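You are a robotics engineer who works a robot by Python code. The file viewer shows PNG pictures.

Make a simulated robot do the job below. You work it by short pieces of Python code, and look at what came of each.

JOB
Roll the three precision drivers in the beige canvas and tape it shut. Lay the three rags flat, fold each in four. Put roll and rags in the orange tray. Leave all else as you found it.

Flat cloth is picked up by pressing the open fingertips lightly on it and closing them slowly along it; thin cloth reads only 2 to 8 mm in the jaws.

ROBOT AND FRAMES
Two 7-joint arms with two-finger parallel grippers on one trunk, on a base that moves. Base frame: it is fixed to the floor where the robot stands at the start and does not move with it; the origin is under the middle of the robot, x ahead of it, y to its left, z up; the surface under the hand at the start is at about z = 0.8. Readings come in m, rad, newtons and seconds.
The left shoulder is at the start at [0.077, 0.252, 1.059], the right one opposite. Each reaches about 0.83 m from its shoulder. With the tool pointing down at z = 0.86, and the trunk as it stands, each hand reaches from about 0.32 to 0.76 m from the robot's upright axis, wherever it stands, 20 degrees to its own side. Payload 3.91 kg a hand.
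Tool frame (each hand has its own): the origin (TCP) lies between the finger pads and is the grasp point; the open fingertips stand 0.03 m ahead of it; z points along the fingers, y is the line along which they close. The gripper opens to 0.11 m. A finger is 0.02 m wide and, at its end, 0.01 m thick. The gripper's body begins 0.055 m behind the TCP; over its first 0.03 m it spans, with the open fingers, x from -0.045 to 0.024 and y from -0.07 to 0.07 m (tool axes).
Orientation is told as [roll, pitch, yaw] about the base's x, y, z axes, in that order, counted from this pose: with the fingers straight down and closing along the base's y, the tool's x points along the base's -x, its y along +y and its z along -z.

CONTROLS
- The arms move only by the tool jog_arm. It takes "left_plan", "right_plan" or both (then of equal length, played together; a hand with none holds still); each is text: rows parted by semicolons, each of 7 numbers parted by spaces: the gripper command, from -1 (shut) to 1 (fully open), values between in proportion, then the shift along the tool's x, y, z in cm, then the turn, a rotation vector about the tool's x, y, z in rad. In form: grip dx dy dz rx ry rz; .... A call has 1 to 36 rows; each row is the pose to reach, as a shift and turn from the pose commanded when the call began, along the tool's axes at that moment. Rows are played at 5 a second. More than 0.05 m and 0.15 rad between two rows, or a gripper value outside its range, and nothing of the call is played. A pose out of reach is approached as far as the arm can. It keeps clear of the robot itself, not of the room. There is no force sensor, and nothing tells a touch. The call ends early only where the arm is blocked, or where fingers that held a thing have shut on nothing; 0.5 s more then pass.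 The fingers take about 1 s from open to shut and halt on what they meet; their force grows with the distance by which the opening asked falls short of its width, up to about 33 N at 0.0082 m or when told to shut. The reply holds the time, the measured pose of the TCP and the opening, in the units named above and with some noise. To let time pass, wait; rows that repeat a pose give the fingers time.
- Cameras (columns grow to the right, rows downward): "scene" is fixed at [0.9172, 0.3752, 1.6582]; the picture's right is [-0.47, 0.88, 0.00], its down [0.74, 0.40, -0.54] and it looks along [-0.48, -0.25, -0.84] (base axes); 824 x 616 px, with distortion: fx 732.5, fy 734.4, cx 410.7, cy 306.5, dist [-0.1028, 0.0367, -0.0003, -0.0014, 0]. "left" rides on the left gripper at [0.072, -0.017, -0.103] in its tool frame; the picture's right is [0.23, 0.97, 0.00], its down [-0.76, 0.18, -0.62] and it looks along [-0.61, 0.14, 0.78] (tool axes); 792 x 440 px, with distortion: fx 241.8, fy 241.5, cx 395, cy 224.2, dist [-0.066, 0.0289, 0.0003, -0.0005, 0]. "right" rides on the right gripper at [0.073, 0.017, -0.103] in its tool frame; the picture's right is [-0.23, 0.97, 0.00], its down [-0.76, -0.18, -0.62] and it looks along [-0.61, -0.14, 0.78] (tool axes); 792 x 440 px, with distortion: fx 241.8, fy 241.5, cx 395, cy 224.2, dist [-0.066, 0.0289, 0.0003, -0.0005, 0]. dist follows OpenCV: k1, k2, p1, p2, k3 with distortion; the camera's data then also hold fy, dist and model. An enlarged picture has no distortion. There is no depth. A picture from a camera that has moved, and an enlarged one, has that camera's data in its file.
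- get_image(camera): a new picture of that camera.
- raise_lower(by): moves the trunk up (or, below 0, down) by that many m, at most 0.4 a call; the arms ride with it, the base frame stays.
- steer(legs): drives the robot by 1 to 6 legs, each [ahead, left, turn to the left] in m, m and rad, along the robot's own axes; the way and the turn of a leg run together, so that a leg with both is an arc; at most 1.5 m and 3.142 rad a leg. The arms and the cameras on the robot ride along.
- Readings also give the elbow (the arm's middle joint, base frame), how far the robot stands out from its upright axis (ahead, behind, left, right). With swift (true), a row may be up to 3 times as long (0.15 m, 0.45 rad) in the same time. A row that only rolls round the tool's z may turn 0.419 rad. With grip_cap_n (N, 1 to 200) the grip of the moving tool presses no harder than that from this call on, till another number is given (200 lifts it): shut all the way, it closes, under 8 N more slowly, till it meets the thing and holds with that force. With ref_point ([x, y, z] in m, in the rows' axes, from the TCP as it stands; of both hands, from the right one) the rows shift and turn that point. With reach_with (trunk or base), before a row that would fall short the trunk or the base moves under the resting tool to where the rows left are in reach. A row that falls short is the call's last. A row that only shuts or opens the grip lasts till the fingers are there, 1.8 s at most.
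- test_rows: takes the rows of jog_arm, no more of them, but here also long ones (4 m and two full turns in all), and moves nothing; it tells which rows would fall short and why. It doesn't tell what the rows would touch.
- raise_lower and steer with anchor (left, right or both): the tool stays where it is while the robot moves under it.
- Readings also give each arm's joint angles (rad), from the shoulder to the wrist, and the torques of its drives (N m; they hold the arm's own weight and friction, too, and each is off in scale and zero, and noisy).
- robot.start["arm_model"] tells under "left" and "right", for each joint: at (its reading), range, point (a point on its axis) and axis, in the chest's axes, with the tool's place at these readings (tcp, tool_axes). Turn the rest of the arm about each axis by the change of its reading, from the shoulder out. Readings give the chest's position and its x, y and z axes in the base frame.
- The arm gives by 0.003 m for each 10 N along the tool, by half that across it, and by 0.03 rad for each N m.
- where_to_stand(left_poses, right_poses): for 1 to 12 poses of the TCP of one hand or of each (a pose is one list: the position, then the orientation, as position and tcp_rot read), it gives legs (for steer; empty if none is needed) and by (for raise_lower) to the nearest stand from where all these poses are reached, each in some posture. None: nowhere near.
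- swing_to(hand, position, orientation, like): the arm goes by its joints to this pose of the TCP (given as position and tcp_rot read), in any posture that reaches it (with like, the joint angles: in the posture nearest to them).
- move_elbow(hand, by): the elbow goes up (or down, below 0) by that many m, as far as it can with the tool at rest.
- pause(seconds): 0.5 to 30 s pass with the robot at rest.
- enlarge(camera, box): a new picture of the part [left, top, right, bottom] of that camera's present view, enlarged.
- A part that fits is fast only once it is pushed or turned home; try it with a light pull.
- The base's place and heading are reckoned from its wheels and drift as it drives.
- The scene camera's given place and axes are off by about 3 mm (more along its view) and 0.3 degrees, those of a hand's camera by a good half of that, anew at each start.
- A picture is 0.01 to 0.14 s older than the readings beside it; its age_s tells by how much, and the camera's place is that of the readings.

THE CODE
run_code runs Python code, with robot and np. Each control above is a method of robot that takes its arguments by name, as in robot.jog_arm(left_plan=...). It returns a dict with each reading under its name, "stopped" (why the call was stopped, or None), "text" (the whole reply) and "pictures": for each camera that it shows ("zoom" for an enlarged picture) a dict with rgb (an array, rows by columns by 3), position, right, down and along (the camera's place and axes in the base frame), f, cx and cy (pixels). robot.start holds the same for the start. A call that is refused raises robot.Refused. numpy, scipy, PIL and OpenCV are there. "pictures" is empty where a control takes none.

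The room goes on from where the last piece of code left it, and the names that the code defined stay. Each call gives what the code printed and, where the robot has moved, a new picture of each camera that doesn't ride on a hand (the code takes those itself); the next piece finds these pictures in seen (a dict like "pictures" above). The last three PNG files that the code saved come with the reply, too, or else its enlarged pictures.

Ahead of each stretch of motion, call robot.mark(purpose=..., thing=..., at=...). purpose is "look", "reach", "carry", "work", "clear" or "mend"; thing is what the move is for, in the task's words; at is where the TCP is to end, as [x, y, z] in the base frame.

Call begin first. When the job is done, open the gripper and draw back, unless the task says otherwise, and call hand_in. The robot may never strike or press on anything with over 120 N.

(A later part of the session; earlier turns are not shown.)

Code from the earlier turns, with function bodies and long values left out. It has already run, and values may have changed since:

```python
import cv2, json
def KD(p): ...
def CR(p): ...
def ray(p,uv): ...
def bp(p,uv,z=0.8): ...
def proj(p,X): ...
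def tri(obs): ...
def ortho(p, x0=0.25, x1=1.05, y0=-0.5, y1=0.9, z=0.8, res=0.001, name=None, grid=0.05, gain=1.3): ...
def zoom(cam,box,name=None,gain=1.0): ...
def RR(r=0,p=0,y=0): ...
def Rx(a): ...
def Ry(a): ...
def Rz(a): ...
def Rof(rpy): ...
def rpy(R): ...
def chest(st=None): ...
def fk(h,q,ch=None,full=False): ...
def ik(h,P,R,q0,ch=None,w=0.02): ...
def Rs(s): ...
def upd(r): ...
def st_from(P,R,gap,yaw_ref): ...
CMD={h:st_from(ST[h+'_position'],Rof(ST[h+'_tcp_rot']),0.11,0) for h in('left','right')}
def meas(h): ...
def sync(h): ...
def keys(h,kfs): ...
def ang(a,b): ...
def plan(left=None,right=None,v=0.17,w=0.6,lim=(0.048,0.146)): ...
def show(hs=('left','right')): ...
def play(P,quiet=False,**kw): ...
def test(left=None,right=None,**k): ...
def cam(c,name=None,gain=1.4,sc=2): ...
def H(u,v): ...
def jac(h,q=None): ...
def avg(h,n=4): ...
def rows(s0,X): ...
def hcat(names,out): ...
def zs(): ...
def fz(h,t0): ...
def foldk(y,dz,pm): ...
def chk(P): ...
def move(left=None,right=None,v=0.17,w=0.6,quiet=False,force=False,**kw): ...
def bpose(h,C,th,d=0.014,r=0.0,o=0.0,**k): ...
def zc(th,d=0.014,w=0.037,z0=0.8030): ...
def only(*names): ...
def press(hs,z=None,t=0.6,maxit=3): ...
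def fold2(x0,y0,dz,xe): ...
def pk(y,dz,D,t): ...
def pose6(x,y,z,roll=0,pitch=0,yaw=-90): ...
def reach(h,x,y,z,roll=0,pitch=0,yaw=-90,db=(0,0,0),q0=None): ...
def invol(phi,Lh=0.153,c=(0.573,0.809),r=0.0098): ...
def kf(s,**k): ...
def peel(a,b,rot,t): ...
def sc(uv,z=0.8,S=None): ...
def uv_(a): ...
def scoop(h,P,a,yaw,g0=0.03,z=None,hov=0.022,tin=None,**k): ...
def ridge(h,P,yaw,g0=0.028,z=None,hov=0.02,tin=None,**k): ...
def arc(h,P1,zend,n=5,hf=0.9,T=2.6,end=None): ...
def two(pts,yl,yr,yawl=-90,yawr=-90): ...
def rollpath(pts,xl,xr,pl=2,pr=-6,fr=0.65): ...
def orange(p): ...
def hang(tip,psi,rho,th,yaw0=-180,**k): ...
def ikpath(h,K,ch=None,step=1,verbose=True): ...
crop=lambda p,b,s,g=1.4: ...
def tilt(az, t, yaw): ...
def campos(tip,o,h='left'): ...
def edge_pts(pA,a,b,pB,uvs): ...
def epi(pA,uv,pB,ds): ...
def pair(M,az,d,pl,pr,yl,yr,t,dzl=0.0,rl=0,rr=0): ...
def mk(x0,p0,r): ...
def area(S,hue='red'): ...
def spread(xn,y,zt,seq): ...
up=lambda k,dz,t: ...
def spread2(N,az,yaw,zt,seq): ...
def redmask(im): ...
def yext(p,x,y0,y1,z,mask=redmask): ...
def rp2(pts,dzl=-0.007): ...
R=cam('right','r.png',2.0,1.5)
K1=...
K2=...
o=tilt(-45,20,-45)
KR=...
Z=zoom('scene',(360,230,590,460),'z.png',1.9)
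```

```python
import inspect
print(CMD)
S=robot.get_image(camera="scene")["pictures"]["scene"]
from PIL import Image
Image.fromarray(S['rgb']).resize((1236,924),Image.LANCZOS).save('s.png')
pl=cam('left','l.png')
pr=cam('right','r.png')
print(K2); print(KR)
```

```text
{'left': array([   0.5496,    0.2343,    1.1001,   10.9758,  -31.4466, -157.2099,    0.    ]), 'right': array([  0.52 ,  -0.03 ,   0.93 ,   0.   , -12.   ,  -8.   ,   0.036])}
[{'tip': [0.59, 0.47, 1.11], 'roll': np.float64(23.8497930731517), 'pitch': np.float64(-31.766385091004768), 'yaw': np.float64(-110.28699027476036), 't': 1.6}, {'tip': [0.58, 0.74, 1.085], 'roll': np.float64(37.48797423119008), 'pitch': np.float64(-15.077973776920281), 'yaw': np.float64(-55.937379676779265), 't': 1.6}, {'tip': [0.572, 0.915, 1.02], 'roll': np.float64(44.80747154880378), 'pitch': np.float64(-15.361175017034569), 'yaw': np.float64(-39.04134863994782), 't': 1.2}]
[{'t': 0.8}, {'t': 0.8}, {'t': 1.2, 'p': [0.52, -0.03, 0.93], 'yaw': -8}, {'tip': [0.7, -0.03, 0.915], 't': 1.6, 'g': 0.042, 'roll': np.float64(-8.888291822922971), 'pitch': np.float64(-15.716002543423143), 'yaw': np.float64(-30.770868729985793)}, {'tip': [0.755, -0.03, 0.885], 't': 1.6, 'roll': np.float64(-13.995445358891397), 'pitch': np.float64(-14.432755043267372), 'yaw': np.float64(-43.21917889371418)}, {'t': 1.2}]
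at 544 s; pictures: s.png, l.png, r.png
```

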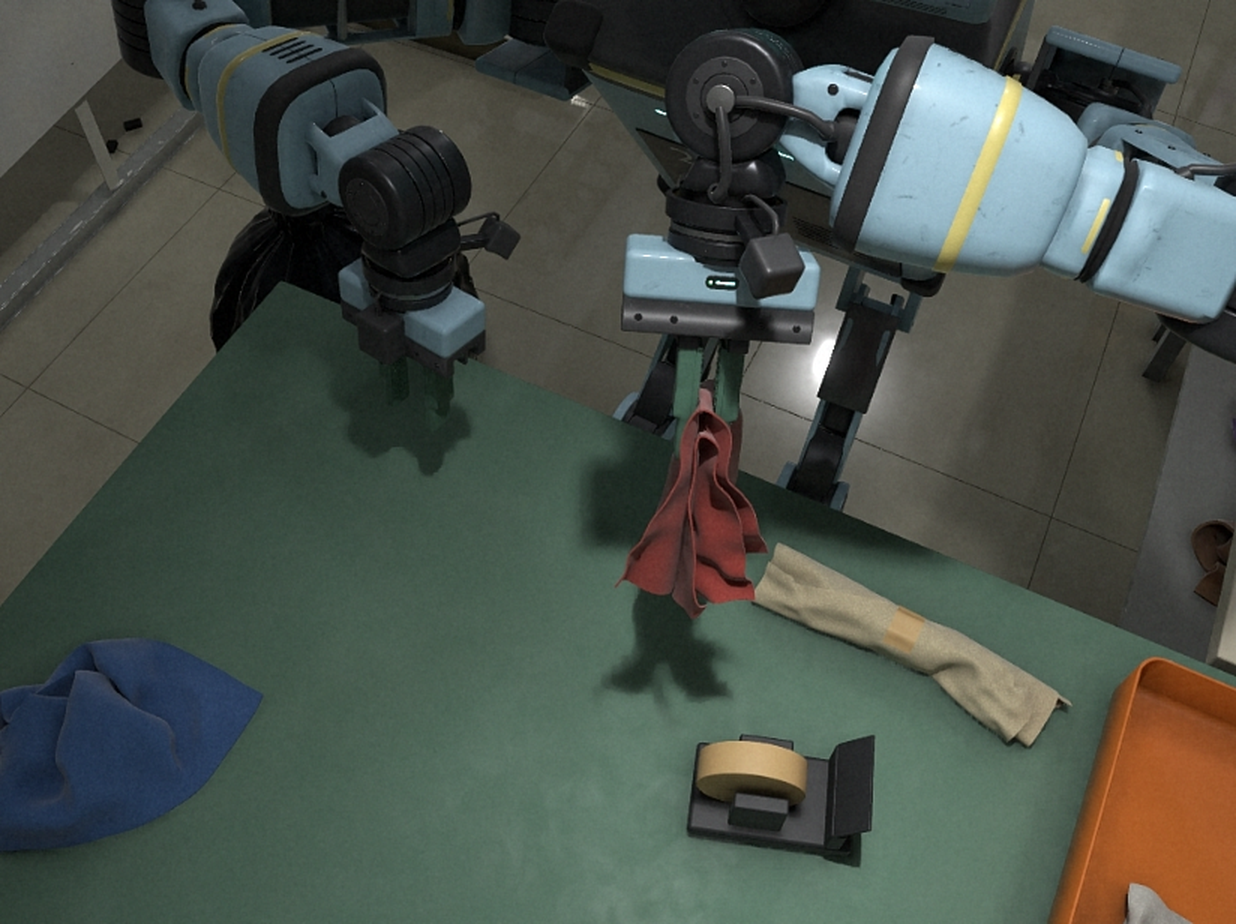

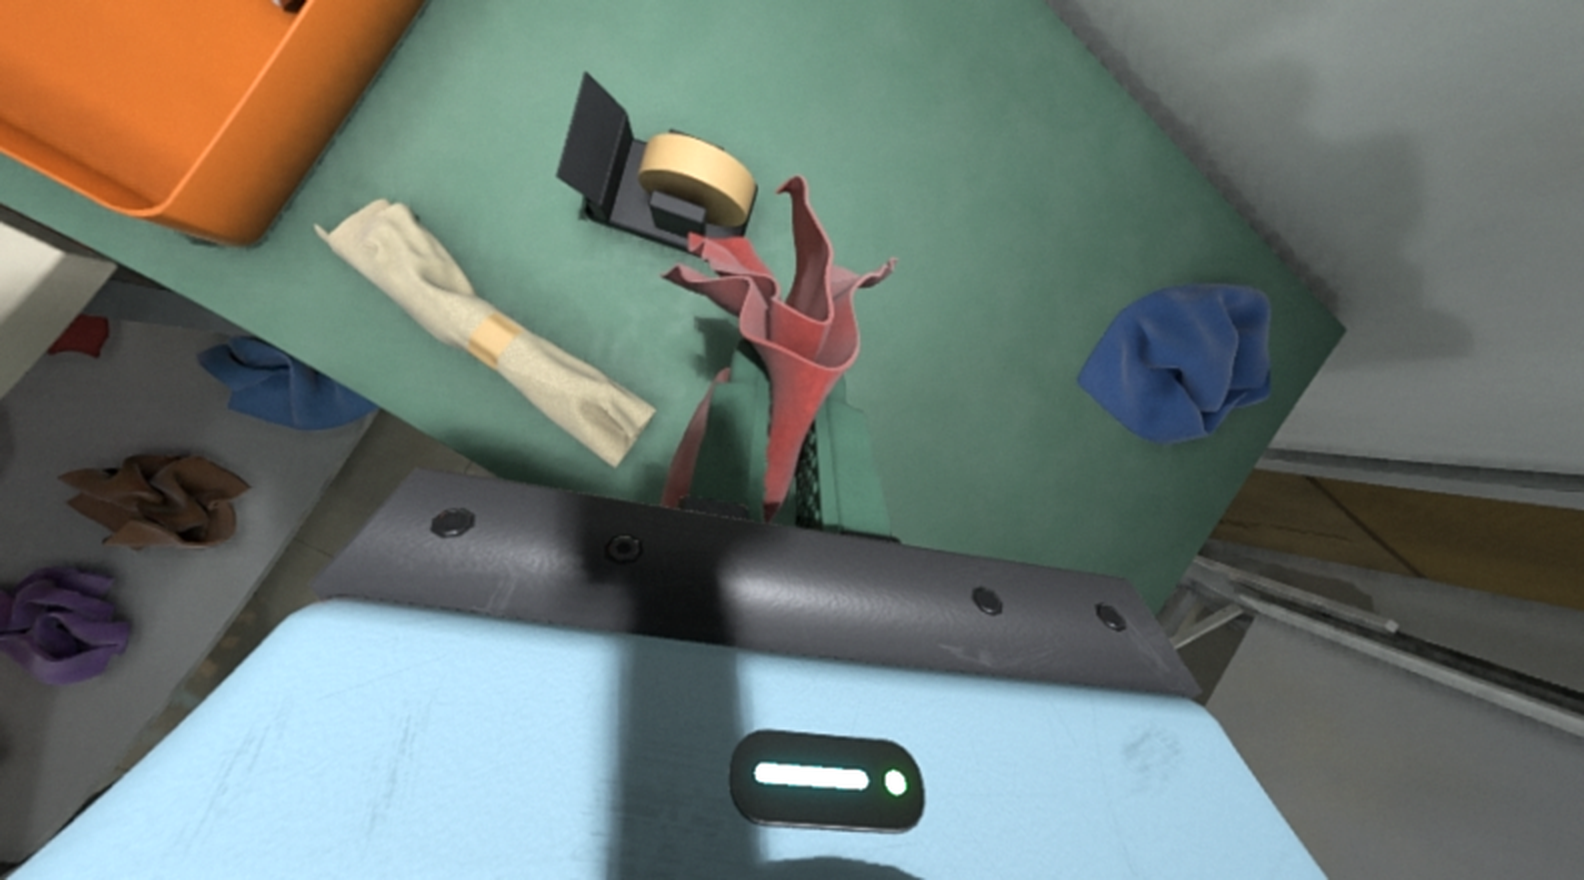

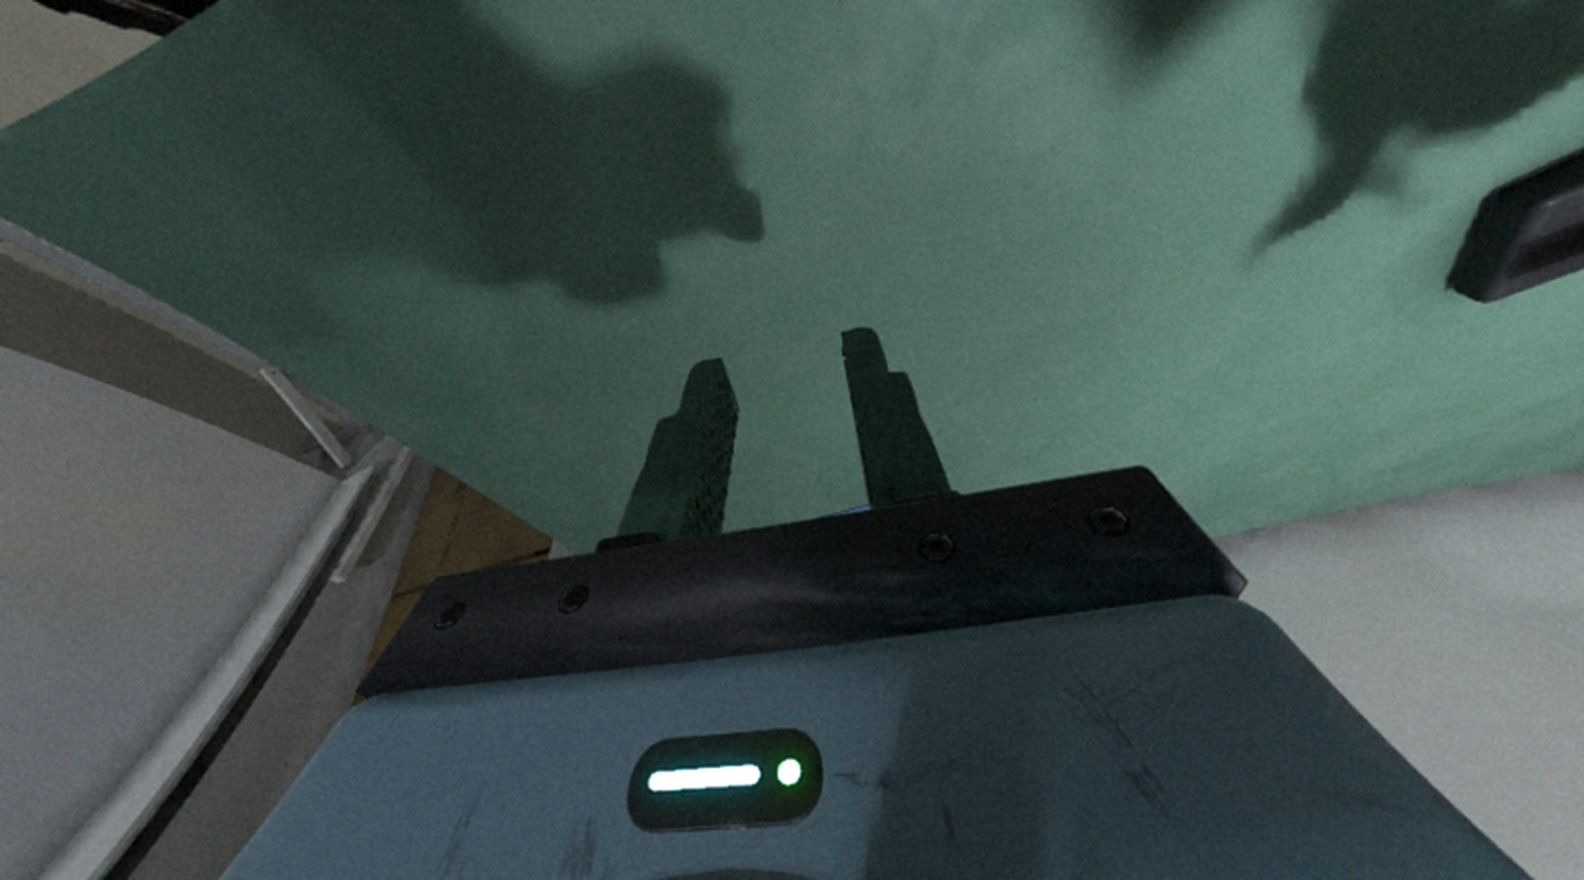

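```python
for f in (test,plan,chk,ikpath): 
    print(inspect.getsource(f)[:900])
K2=[hang((0.585,0.47,1.10),60,-20,-20,t=1.6),hang((0.60,0.74,1.08),100,-33,-14,t=1.6),hang((0.62,0.93,1.04),118,-44,-12,t=1.3)]
K3=[hang((0.625,0.945,0.985),120,-46,-12,t=.6),hang((0.60,0.935,0.935),122,-46,-12,t=.6),hang((0.55,0.91,0.865),135,-38,-10,t=.8),hang((0.51,0.885,0.828),150,-28,-6,t=.6),hang((0.478,0.868,0.816),166,-21,-3,t=.6)]
print(chk(plan(K2,KR[3:],0.17,0.6)))
for k in K2+K3: print({a:np.round(b,2) for a,b in k.items()})
print(ikpath('left',K2+K3,3))
```

```text
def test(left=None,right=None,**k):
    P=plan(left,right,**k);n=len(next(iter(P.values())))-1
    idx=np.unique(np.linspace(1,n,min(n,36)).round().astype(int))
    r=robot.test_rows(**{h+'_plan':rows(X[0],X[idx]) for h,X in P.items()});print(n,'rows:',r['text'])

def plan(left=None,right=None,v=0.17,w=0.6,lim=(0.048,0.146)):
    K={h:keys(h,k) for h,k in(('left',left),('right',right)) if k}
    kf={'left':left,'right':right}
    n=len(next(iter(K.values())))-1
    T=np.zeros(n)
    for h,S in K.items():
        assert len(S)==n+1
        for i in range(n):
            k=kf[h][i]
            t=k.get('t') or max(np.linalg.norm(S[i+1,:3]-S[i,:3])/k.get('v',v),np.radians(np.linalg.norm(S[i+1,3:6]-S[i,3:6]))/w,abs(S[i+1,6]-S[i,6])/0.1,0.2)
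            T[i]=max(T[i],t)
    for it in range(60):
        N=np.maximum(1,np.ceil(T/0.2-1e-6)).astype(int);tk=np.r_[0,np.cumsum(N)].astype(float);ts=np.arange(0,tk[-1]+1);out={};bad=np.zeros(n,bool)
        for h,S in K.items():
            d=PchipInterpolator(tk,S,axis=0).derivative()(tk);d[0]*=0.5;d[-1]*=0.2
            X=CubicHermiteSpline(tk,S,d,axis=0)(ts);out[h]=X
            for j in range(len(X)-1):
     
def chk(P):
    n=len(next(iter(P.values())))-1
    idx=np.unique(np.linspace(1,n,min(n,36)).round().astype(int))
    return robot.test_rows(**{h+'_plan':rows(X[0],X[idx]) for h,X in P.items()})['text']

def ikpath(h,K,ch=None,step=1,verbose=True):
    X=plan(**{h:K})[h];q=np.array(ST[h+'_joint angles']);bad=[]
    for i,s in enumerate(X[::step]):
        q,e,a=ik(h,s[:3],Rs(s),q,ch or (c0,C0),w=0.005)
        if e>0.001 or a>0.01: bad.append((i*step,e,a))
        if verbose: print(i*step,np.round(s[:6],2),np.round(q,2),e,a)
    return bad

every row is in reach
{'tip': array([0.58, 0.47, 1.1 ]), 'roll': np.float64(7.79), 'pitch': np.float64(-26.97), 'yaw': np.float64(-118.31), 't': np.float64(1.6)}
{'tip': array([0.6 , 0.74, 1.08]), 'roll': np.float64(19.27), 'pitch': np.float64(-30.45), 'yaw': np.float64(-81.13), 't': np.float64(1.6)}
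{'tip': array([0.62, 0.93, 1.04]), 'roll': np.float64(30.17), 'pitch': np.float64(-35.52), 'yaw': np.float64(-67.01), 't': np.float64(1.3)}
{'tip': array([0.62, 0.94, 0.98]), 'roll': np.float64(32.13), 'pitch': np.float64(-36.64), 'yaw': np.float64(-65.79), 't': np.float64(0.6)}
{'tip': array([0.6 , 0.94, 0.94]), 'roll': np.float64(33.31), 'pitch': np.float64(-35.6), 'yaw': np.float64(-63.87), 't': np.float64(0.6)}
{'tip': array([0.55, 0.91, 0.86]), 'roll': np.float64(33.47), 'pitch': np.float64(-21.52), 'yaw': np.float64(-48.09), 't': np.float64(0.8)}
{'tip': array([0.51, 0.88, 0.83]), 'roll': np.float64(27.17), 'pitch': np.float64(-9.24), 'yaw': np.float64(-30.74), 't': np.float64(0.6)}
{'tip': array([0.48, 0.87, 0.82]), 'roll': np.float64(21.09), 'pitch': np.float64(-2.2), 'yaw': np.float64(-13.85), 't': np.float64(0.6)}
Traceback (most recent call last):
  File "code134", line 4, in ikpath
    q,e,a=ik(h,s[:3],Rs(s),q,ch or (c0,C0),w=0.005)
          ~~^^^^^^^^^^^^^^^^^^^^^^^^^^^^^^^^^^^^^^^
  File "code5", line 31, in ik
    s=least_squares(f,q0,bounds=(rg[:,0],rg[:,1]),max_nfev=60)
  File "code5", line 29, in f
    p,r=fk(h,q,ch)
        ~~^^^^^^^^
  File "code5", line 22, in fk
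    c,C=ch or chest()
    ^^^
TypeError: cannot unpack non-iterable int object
at 544 s; pictures: scene
```

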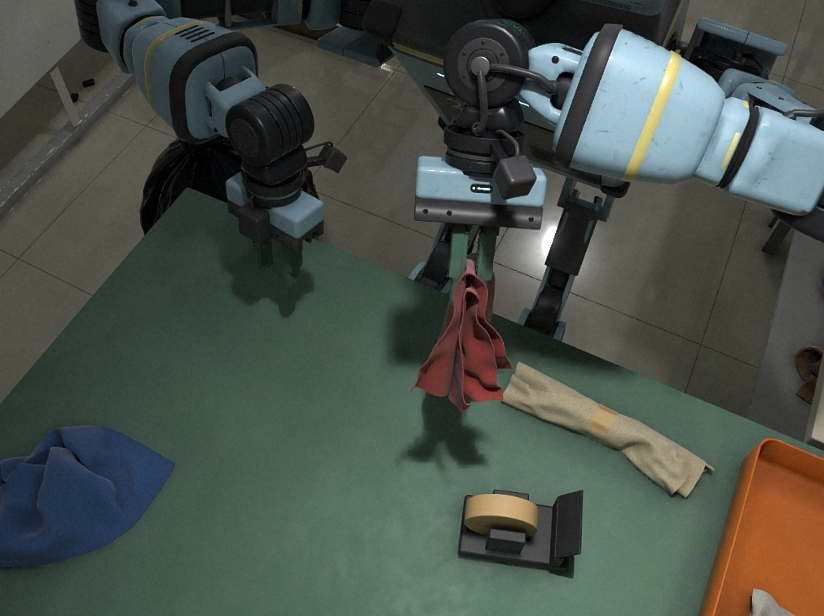

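```python
print(chk(plan(K2+K3,None,0.17,0.6)))
robot.mark(purpose="carry",thing="red rag folded in four to the orange tray",at=[0.60,0.91,1.06])
move(left=K2,right=KR[3:])
pl=cam('left','l.png');pr=cam('right','r.png')
zl=zoom('left',(270,20,530,280),'z.png',1.4)
```

```text
every row is in reach
rows 23 t 549.6
left meas [  0.6057   0.9146   1.0598  30.3582 -35.6325 -67.0762   0.0101] 
   err mm [ 0.8 -0.3 -1.3] deg [ 0.2 -0.1 -0.1] q [2.475, 1.311, -1.522, 1.012, 1.093, -1.21, -1.318] tau [8.17, -7.72, 8.06, 0.07, -0.22, 0.81, 0.0]
right meas [  0.7473  -0.0239   0.9127 -13.6933 -14.3147 -43.1724   0.0415] 
   err mm [-0.4 -1.2 -0.5] deg [0.3 0.1 0. ] q [2.314, 0.258, -1.766, 1.066, -1.698, 1.522, -1.553] tau [21.15, -0.43, 6.73, -2.44, -0.2, 0.08, -0.08]
at 550 s; pictures: scene, l.png, r.png, z.png
```

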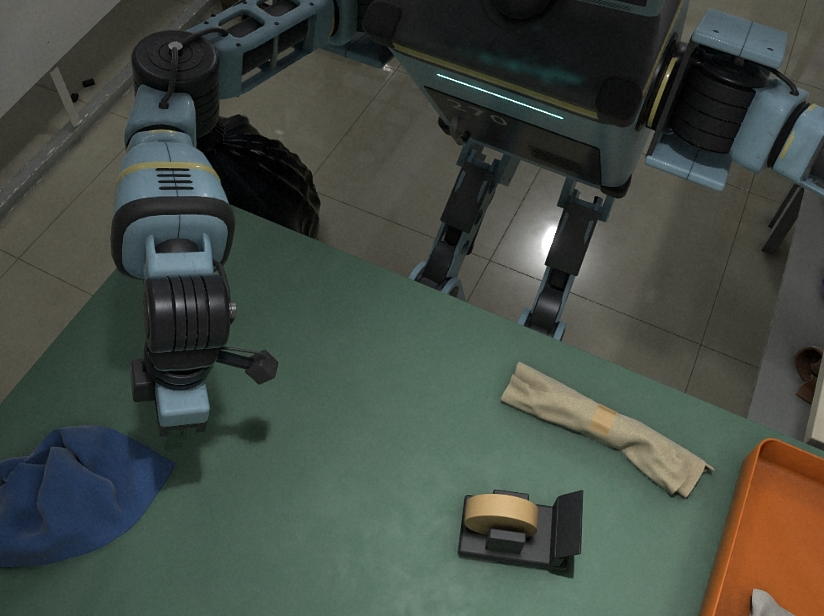

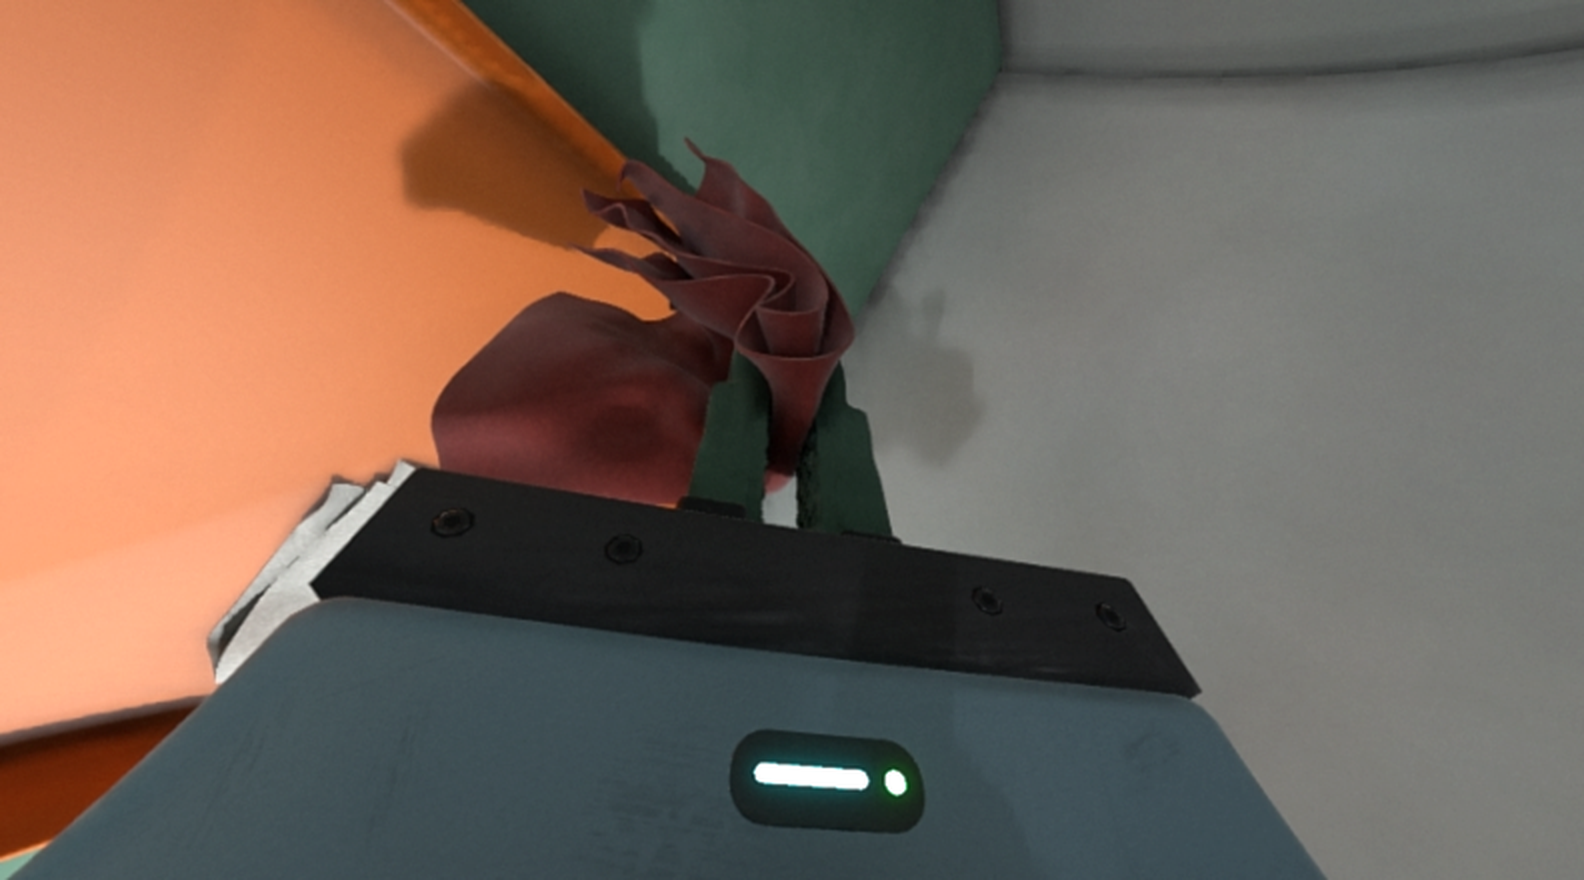

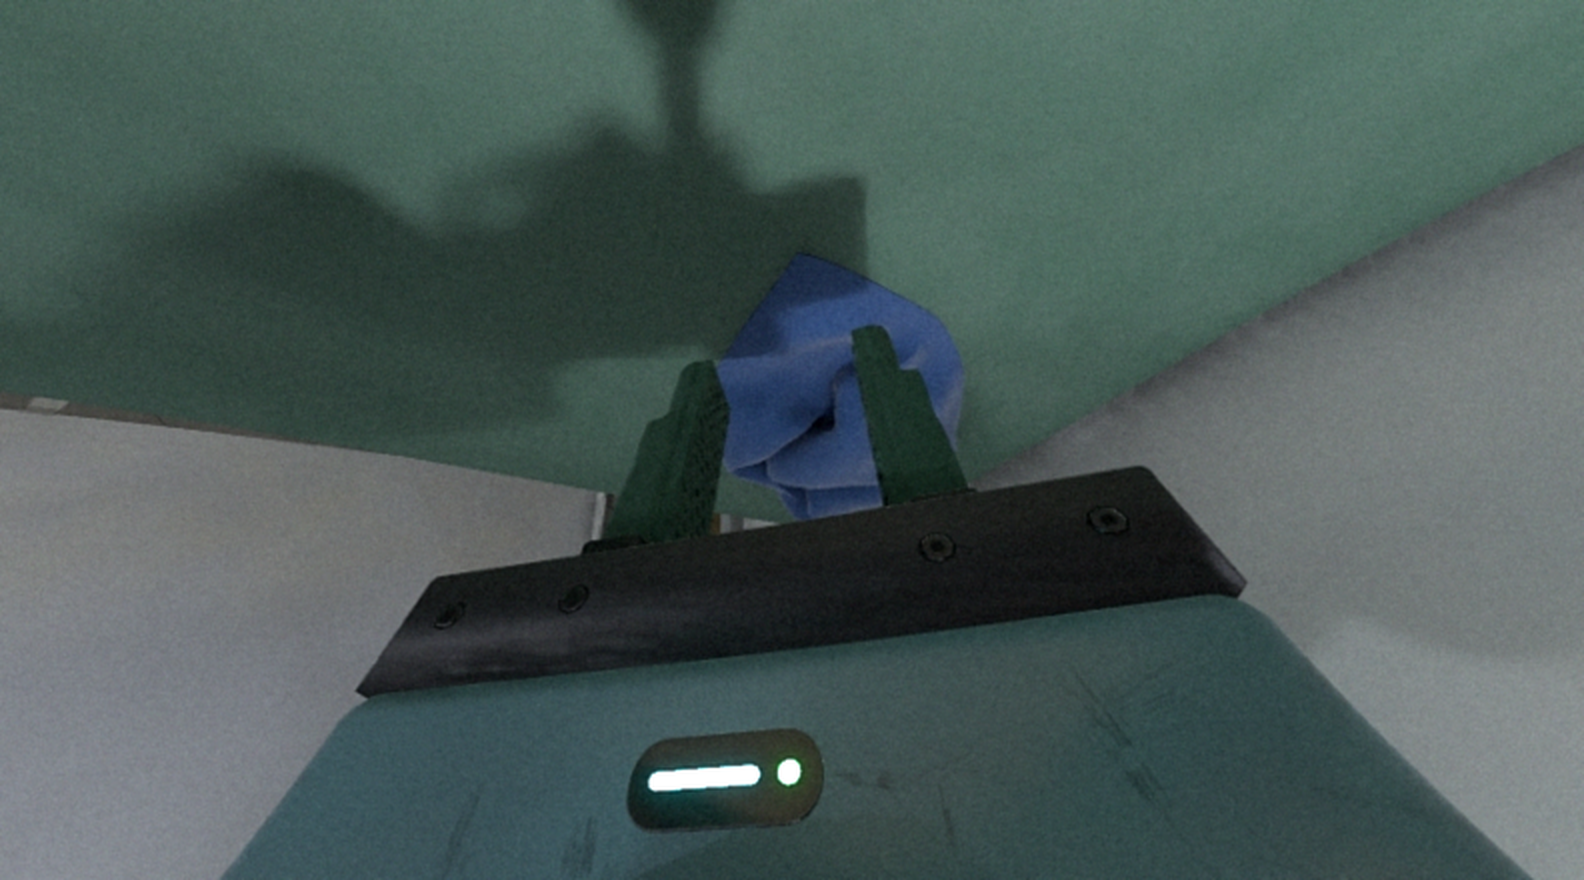

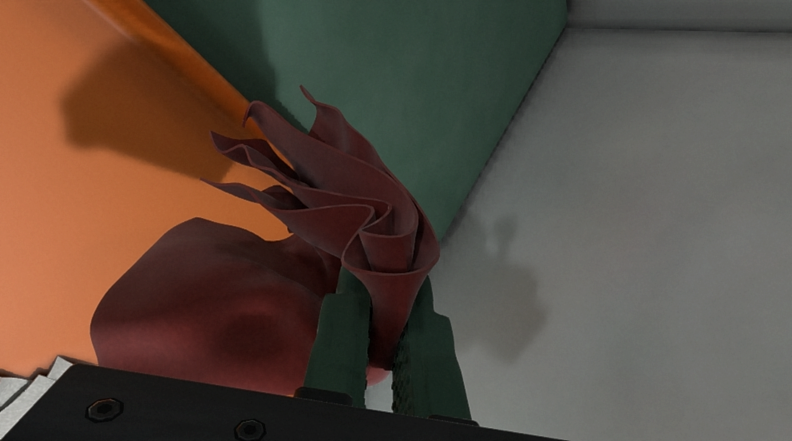

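```python
tip=np.array([0.62,0.93,1.04])
print('cam',pl['position'])
for d in (0,0.05,0.1,0.15,0.2,0.237,5): print(d,np.round(proj(pl,np.array([tip+[0,0,-d]]))[0]*2))
def ray(p,uv2):
    P=bp(p,np.array(uv2)/2,0.8) if False else None
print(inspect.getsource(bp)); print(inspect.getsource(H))
def on_sphere(p,uv2,c,r):
    o=np.array(p['position']);q=np.array(bp(p,H(*uv2),0.8)).ravel();d=q-o;d/=np.linalg.norm(d)
    b=d@(o-c);D=b*b-((o-c)@(o-c)-r*r)
    return o+d*(-b+np.sqrt(D))
for n,uv,r in (('c1',(568,246),.115),('c2',(583,192),.115),('c3',(623,180),.115),('c4',(687,140),.115),('fold end',(433,420),.135),('x',(560,293),.17),('x',(672,305),.18)):
    print(n,np.round(on_sphere(pl,uv,tip,r),3), np.round(on_sphere(pl,uv,tip,r)-tip,3))
ortho(pl,0.4,0.9,0.55,1.05,0.803,0.0007,'o.png');
```

```text
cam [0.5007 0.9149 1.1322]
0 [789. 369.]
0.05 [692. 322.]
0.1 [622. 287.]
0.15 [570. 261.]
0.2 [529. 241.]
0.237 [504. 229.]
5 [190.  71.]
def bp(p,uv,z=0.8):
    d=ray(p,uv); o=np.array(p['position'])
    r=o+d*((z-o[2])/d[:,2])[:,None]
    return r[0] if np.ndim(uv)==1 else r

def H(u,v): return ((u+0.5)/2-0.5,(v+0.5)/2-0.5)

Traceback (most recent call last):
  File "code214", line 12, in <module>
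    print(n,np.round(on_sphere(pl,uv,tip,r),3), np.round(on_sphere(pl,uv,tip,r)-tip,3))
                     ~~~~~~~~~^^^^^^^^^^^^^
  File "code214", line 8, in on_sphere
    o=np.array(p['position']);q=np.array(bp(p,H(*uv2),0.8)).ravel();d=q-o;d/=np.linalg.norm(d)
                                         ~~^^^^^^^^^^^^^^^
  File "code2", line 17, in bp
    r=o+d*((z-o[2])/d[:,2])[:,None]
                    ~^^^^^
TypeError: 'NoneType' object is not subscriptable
at 550 s; pictures: none, as the robot has not moved
```

```python
def ray(p,uv):
    K,D=KD(p)
    n=cv2.undistortPointsIter(np.array(uv,float).reshape(-1,1,2),K,D,None,None,(3,100,1e-9)).reshape(-1,2)
    d=np.c_[n,np.ones(len(n))]@CR(p)
    return d/np.linalg.norm(d,axis=1)[:,None]
def on_sphere(p,uv2,c,r):
    o=np.array(p['position']);d=ray(p,H(*uv2))[0]
    b=d@(o-c);D=b*b-((o-c)@(o-c)-r*r)
    return o+d*(-b+np.sqrt(D))
for n,uv,r in (('c1',(568,246),.115),('c2',(583,192),.115),('c3',(623,180),.115),('c4',(687,140),.115),('fold end',(433,420),.135),('x',(560,293),.17),('x',(672,305),.18)):
    print(n,np.round(on_sphere(pl,uv,tip,r),3), np.round(on_sphere(pl,uv,tip,r)-tip,3))
ortho(pl,0.4,0.9,0.55,1.05,0.803,0.0007,'o.png');
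zl2=zoom('left',(190,90,420,300),'z.png',2.2)
# sight from right hand camera?
print(proj(pr,tip+[0,0,-0.1]))
```

```text
c1 [0.598 0.933 0.927] [-0.022  0.003 -0.113]
c2 [0.591 0.953 0.931] [-0.029  0.023 -0.109]
c3 [0.601 0.967 0.933] [-0.019  0.037 -0.107]
c4 [0.609 0.993 0.945] [-0.011  0.063 -0.095]
fold end [0.58  0.85  0.939] [-0.04  -0.08  -0.101]
x [0.633 0.914 0.871] [ 0.013 -0.016 -0.169]
x [0.694 0.943 0.877] [ 0.074  0.013 -0.163]
[-10000. -10000.]
at 550 s; pictures: o.png, z.png
```

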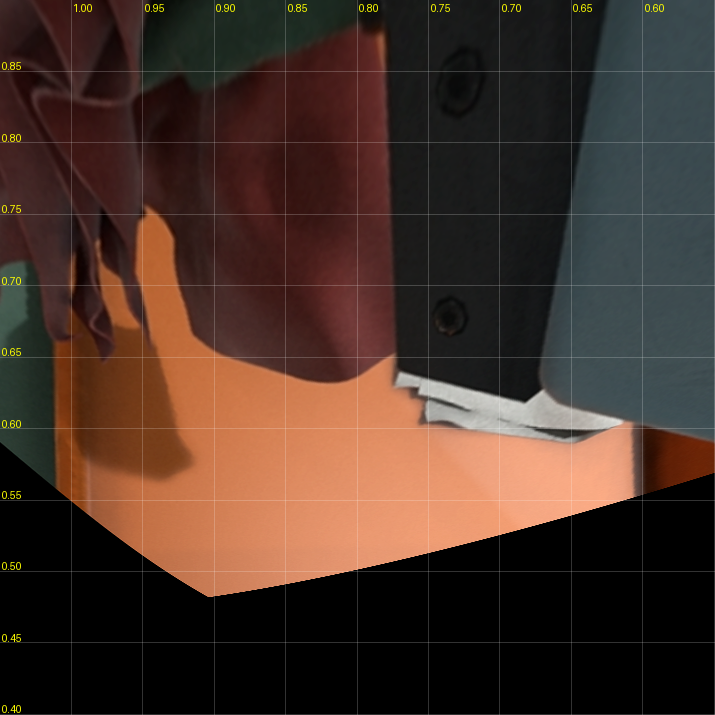

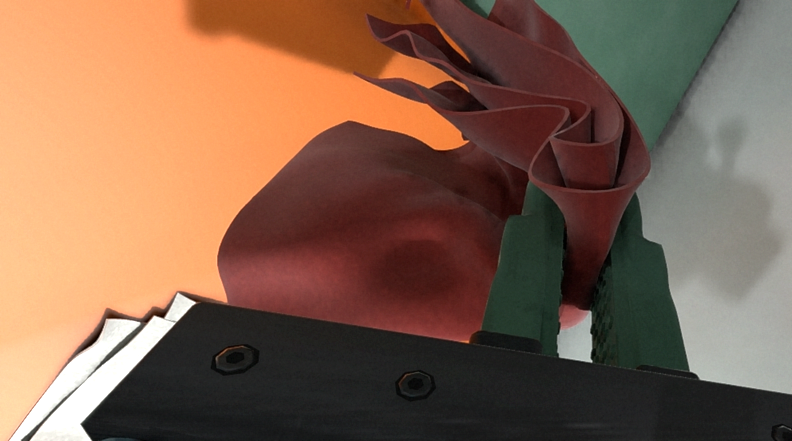

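```python
K3=[hang((0.668,0.912,0.998),110,-47,-14,t=.8),hang((0.652,0.908,0.958),106,-49,-12,t=.5),hang((0.595,0.905,0.90),100,-46,-9,t=.7)]
K4=[hang((0.548,0.908,0.855),96,-38,-6,t=.6),hang((0.512,0.918,0.828),93,-29,-4,t=.5),hang((0.484,0.945,0.817),90,-21,-3,t=.6)]
print(chk(plan(K3+K4,None,0.17,0.6)))
```

```text
every row is in reach
at 550 s; pictures: scene
```

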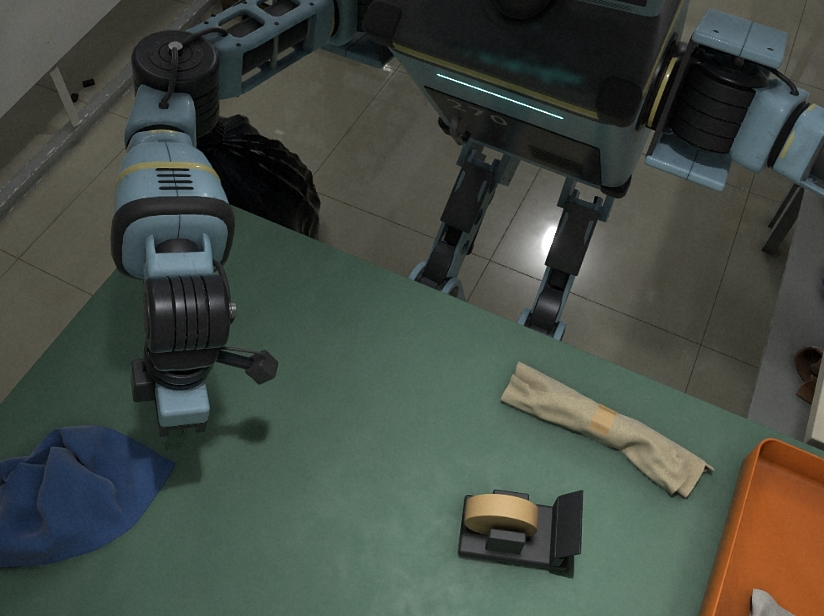

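```python
robot.mark(purpose="carry",thing="red rag folded in four into the orange tray",at=[0.475,0.945,0.845])
move(left=K3)
pl=cam('left','l.png',1.6)
zl=zoom('left',(230,20,490,280),'z.png',2.0)
```

```text
rows 11 t 553.0
left meas [  0.5749   0.8966   0.9201  16.0175 -44.3842 -82.7851   0.0101] 
   err mm [ 0.1 -0.1 -0.5] deg [-0.1  0.   0. ] q [2.196, 1.574, -1.623, 1.25, 1.506, -0.759, -1.63] tau [5.29, -1.46, 10.13, -0.67, 0.06, 0.98, 0.01]
at 554 s; pictures: scene, l.png, z.png
```

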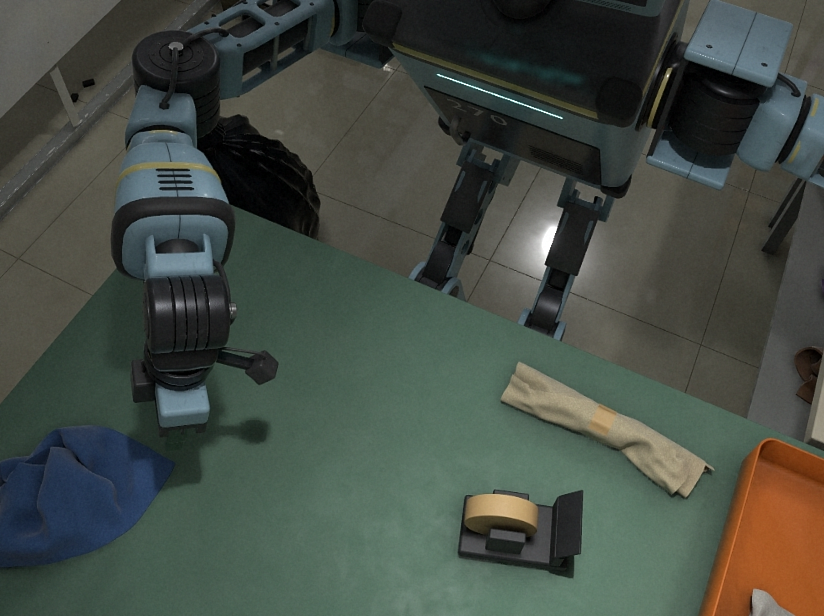

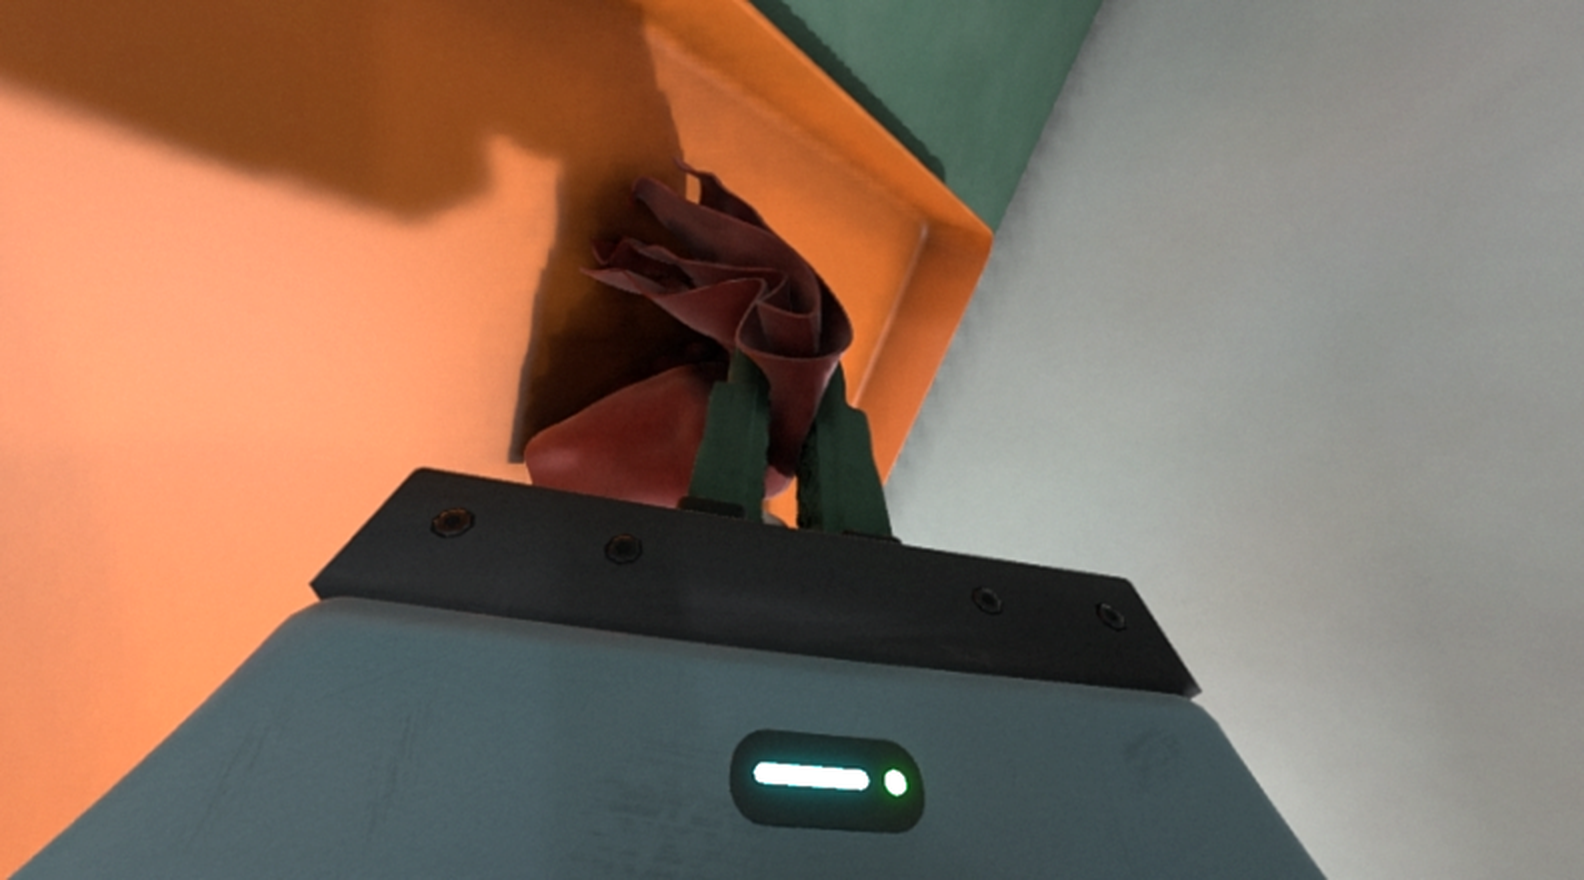

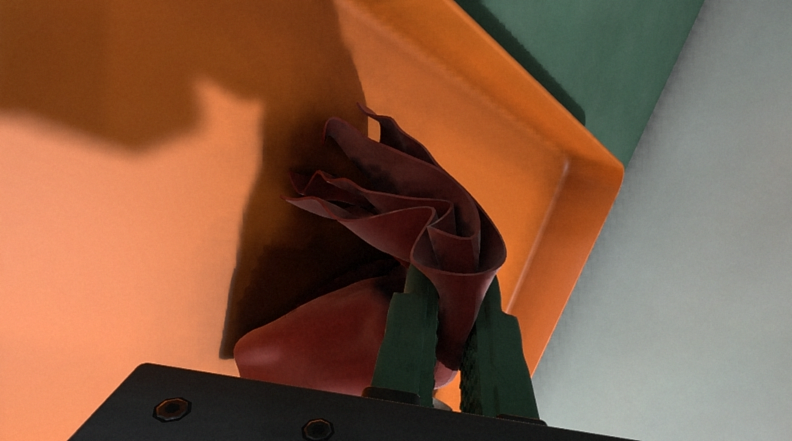

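```python
tip=np.array([0.595,0.905,0.90])
for n,uv in (('c1',(581,270)),('c2',(596,245)),('c3',(633,185)),('c4',(675,160)),('fold',(527,452))):
    for z in (0.803,0.815):
        P=bp(pl,H(*uv),z);print(n,np.round(P-tip,3),round(np.linalg.norm(P-tip),3))
zl=zoom('left',(270,60,420,210),'z.png',3.0)
```

```text
c1 [-0.018  0.001 -0.097] 0.099
c1 [-0.024  0.003 -0.085] 0.088
c2 [-0.014  0.011 -0.097] 0.099
c2 [-0.021  0.013 -0.085] 0.088
c3 [-0.004  0.037 -0.097] 0.104
c3 [-0.011  0.036 -0.085] 0.093
c4 [ 0.012  0.051 -0.097] 0.11
c4 [ 0.003  0.05  -0.085] 0.099
fold [-0.027 -0.079 -0.097] 0.128
fold [-0.033 -0.072 -0.085] 0.116
at 554 s; pictures: z.png
```

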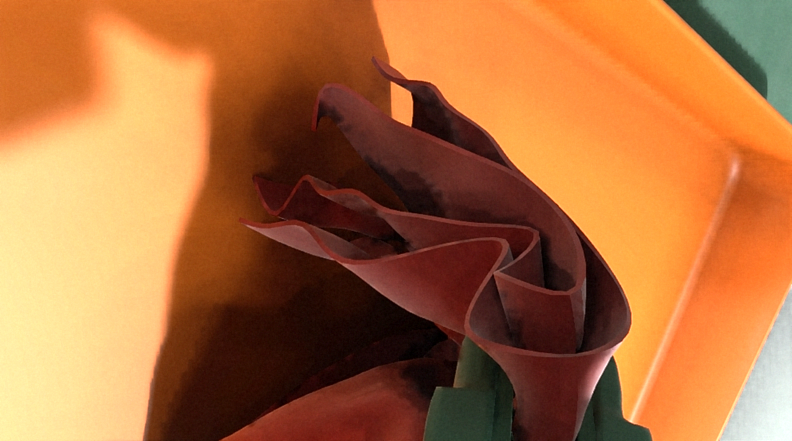

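```python
K=[hang((0.578,0.885,0.90),88,-50,-26,t=.8)]
print({a:np.round(b,2) for a,b in K[0].items()})
move(left=K)
pl=cam('left','l.png',1.6)
tip=np.array([0.578,0.885,0.90])
for d in (0,0.05,0.097): print(d,np.round(proj(pl,tip+[0,0,-d])*2))
zl=zoom('left',(230,60,450,280),'z.png',2.6)
```

```text
{'tip': array([0.58, 0.88, 0.9 ]), 'roll': np.float64(24.46), 'pitch': np.float64(-50.6), 'yaw': np.float64(-91.41), 't': np.float64(0.8)}
rows 4 t 555.0
left meas [  0.5568   0.8721   0.9167  24.3871 -50.7824 -91.5644   0.0101] 
   err mm [-0.1 -0.5 -0.6] deg [-0.1 -0.2 -0.2] q [2.145, 1.7, -1.644, 1.553, 1.04, -0.644, -1.257] tau [4.04, 0.16, 11.15, -0.49, -0.23, 0.93, -0.01]
0 [789. 369.]
0.05 [679. 343.]
0.097 [602. 325.]
at 555 s; pictures: scene, l.png, z.png
```

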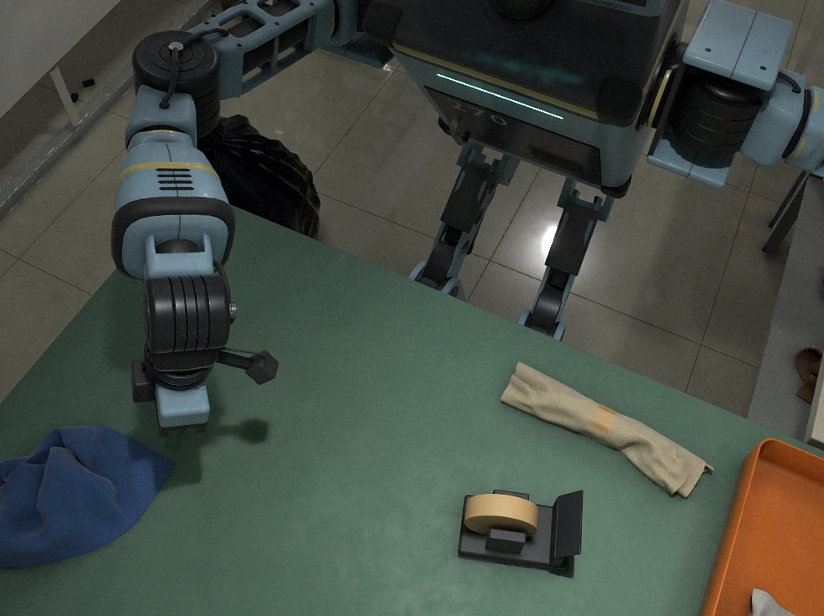

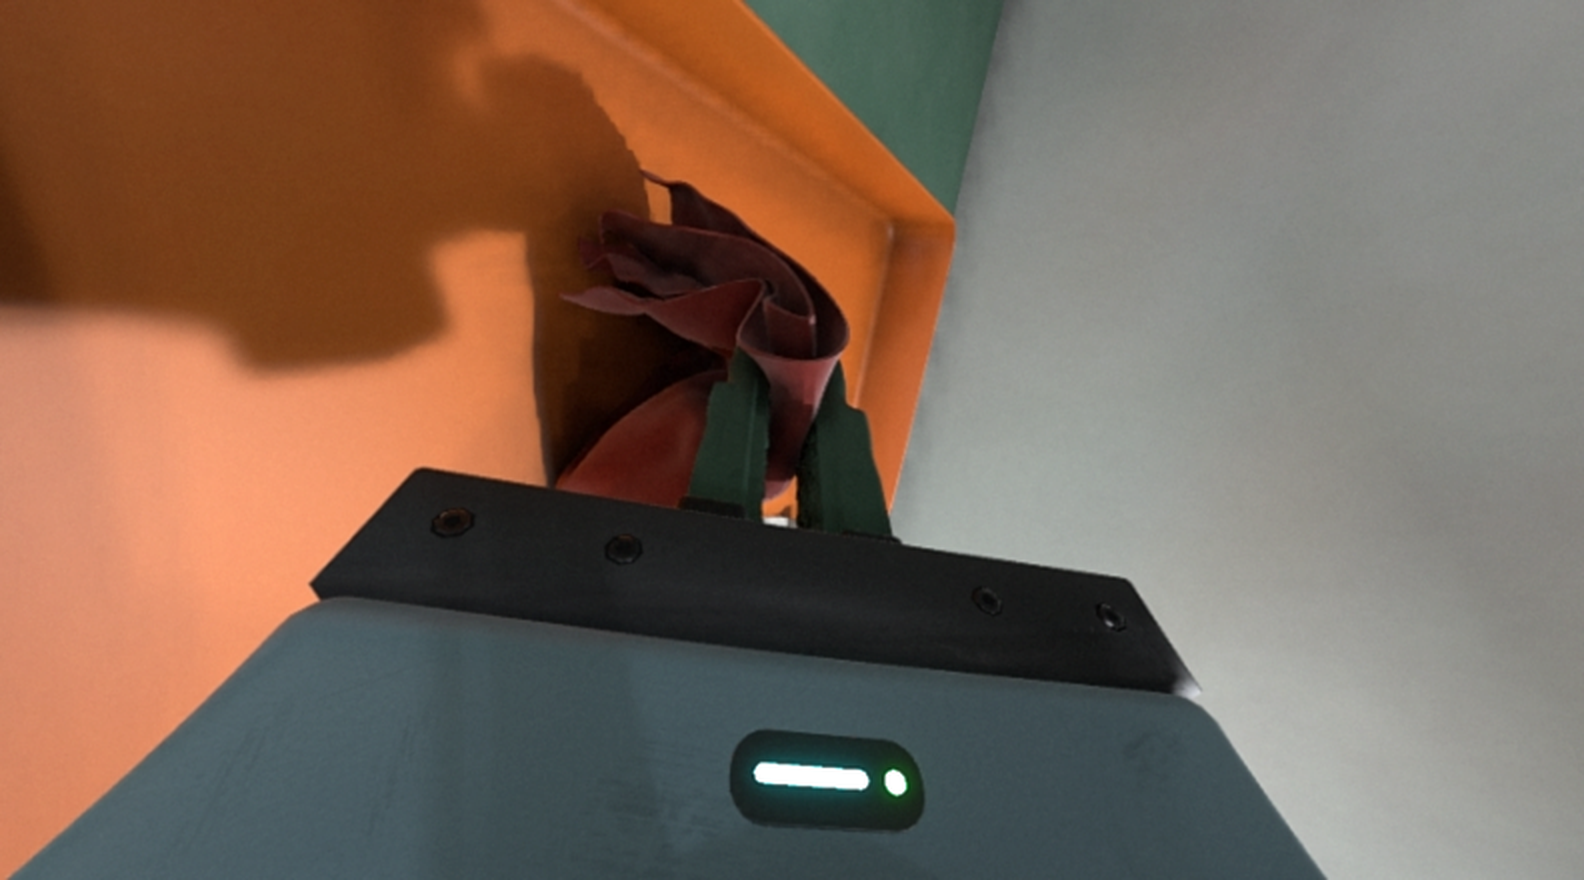

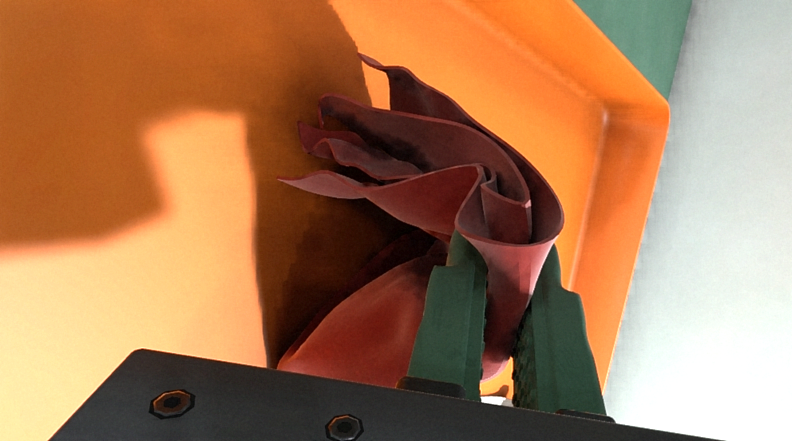

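```python
for n,uv in (('c1',(562,296)),('c2',(581,243)),('c3',(603,212)),('c4',(641,170)),('fold',(556,486))):
    for z in (0.803,0.815):
        P=bp(pl,H(*uv),z);print(n,np.round(P-tip,3),round(np.linalg.norm(P-tip),3))
print(pl['position'])
```

```text
c1 [-0.019  0.009 -0.097] 0.099
c1 [-0.026  0.009 -0.085] 0.089
c2 [-0.013  0.03  -0.097] 0.102
c2 [-0.02   0.029 -0.085] 0.092
c3 [-0.005  0.044 -0.097] 0.107
c3 [-0.013  0.042 -0.085] 0.095
c4 [ 0.011  0.065 -0.097] 0.117
c4 [ 0.001  0.061 -0.085] 0.105
fold [-0.015 -0.069 -0.097] 0.12
fold [-0.023 -0.064 -0.085] 0.109
[0.4518 0.8961 0.9842]
at 555 s; pictures: none, as the robot has not moved
```

```python
K=[hang((0.543,0.868,0.883),86,-52,-24,t=.4)]
move(left=K)
pl=cam('left','l.png',1.6)
tip=np.array(K[0]['tip'])
for d in (0,0.05,0.08): print(d,np.round(proj(pl,tip+[0,0,-d])*2))
zl=zoom('left',(230,60,450,280),'z.png',2.6)
```

```text
rows 2 t 556.0
left meas [  0.5212   0.8565   0.8998  20.8727 -52.8411 -92.3279   0.0101] 
   err mm [ 0.6 -0.8 -0.1] deg [0.  0.2 0.3] q [2.194, 1.826, -1.74, 1.676, 1.068, -0.553, -1.29] tau [2.71, -1.82, 11.18, -0.68, -0.1, 0.81, 0.01]
0 [789. 367.]
0.05 [675. 337.]
0.08 [622. 323.]
at 556 s; pictures: scene, l.png, z.png
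```

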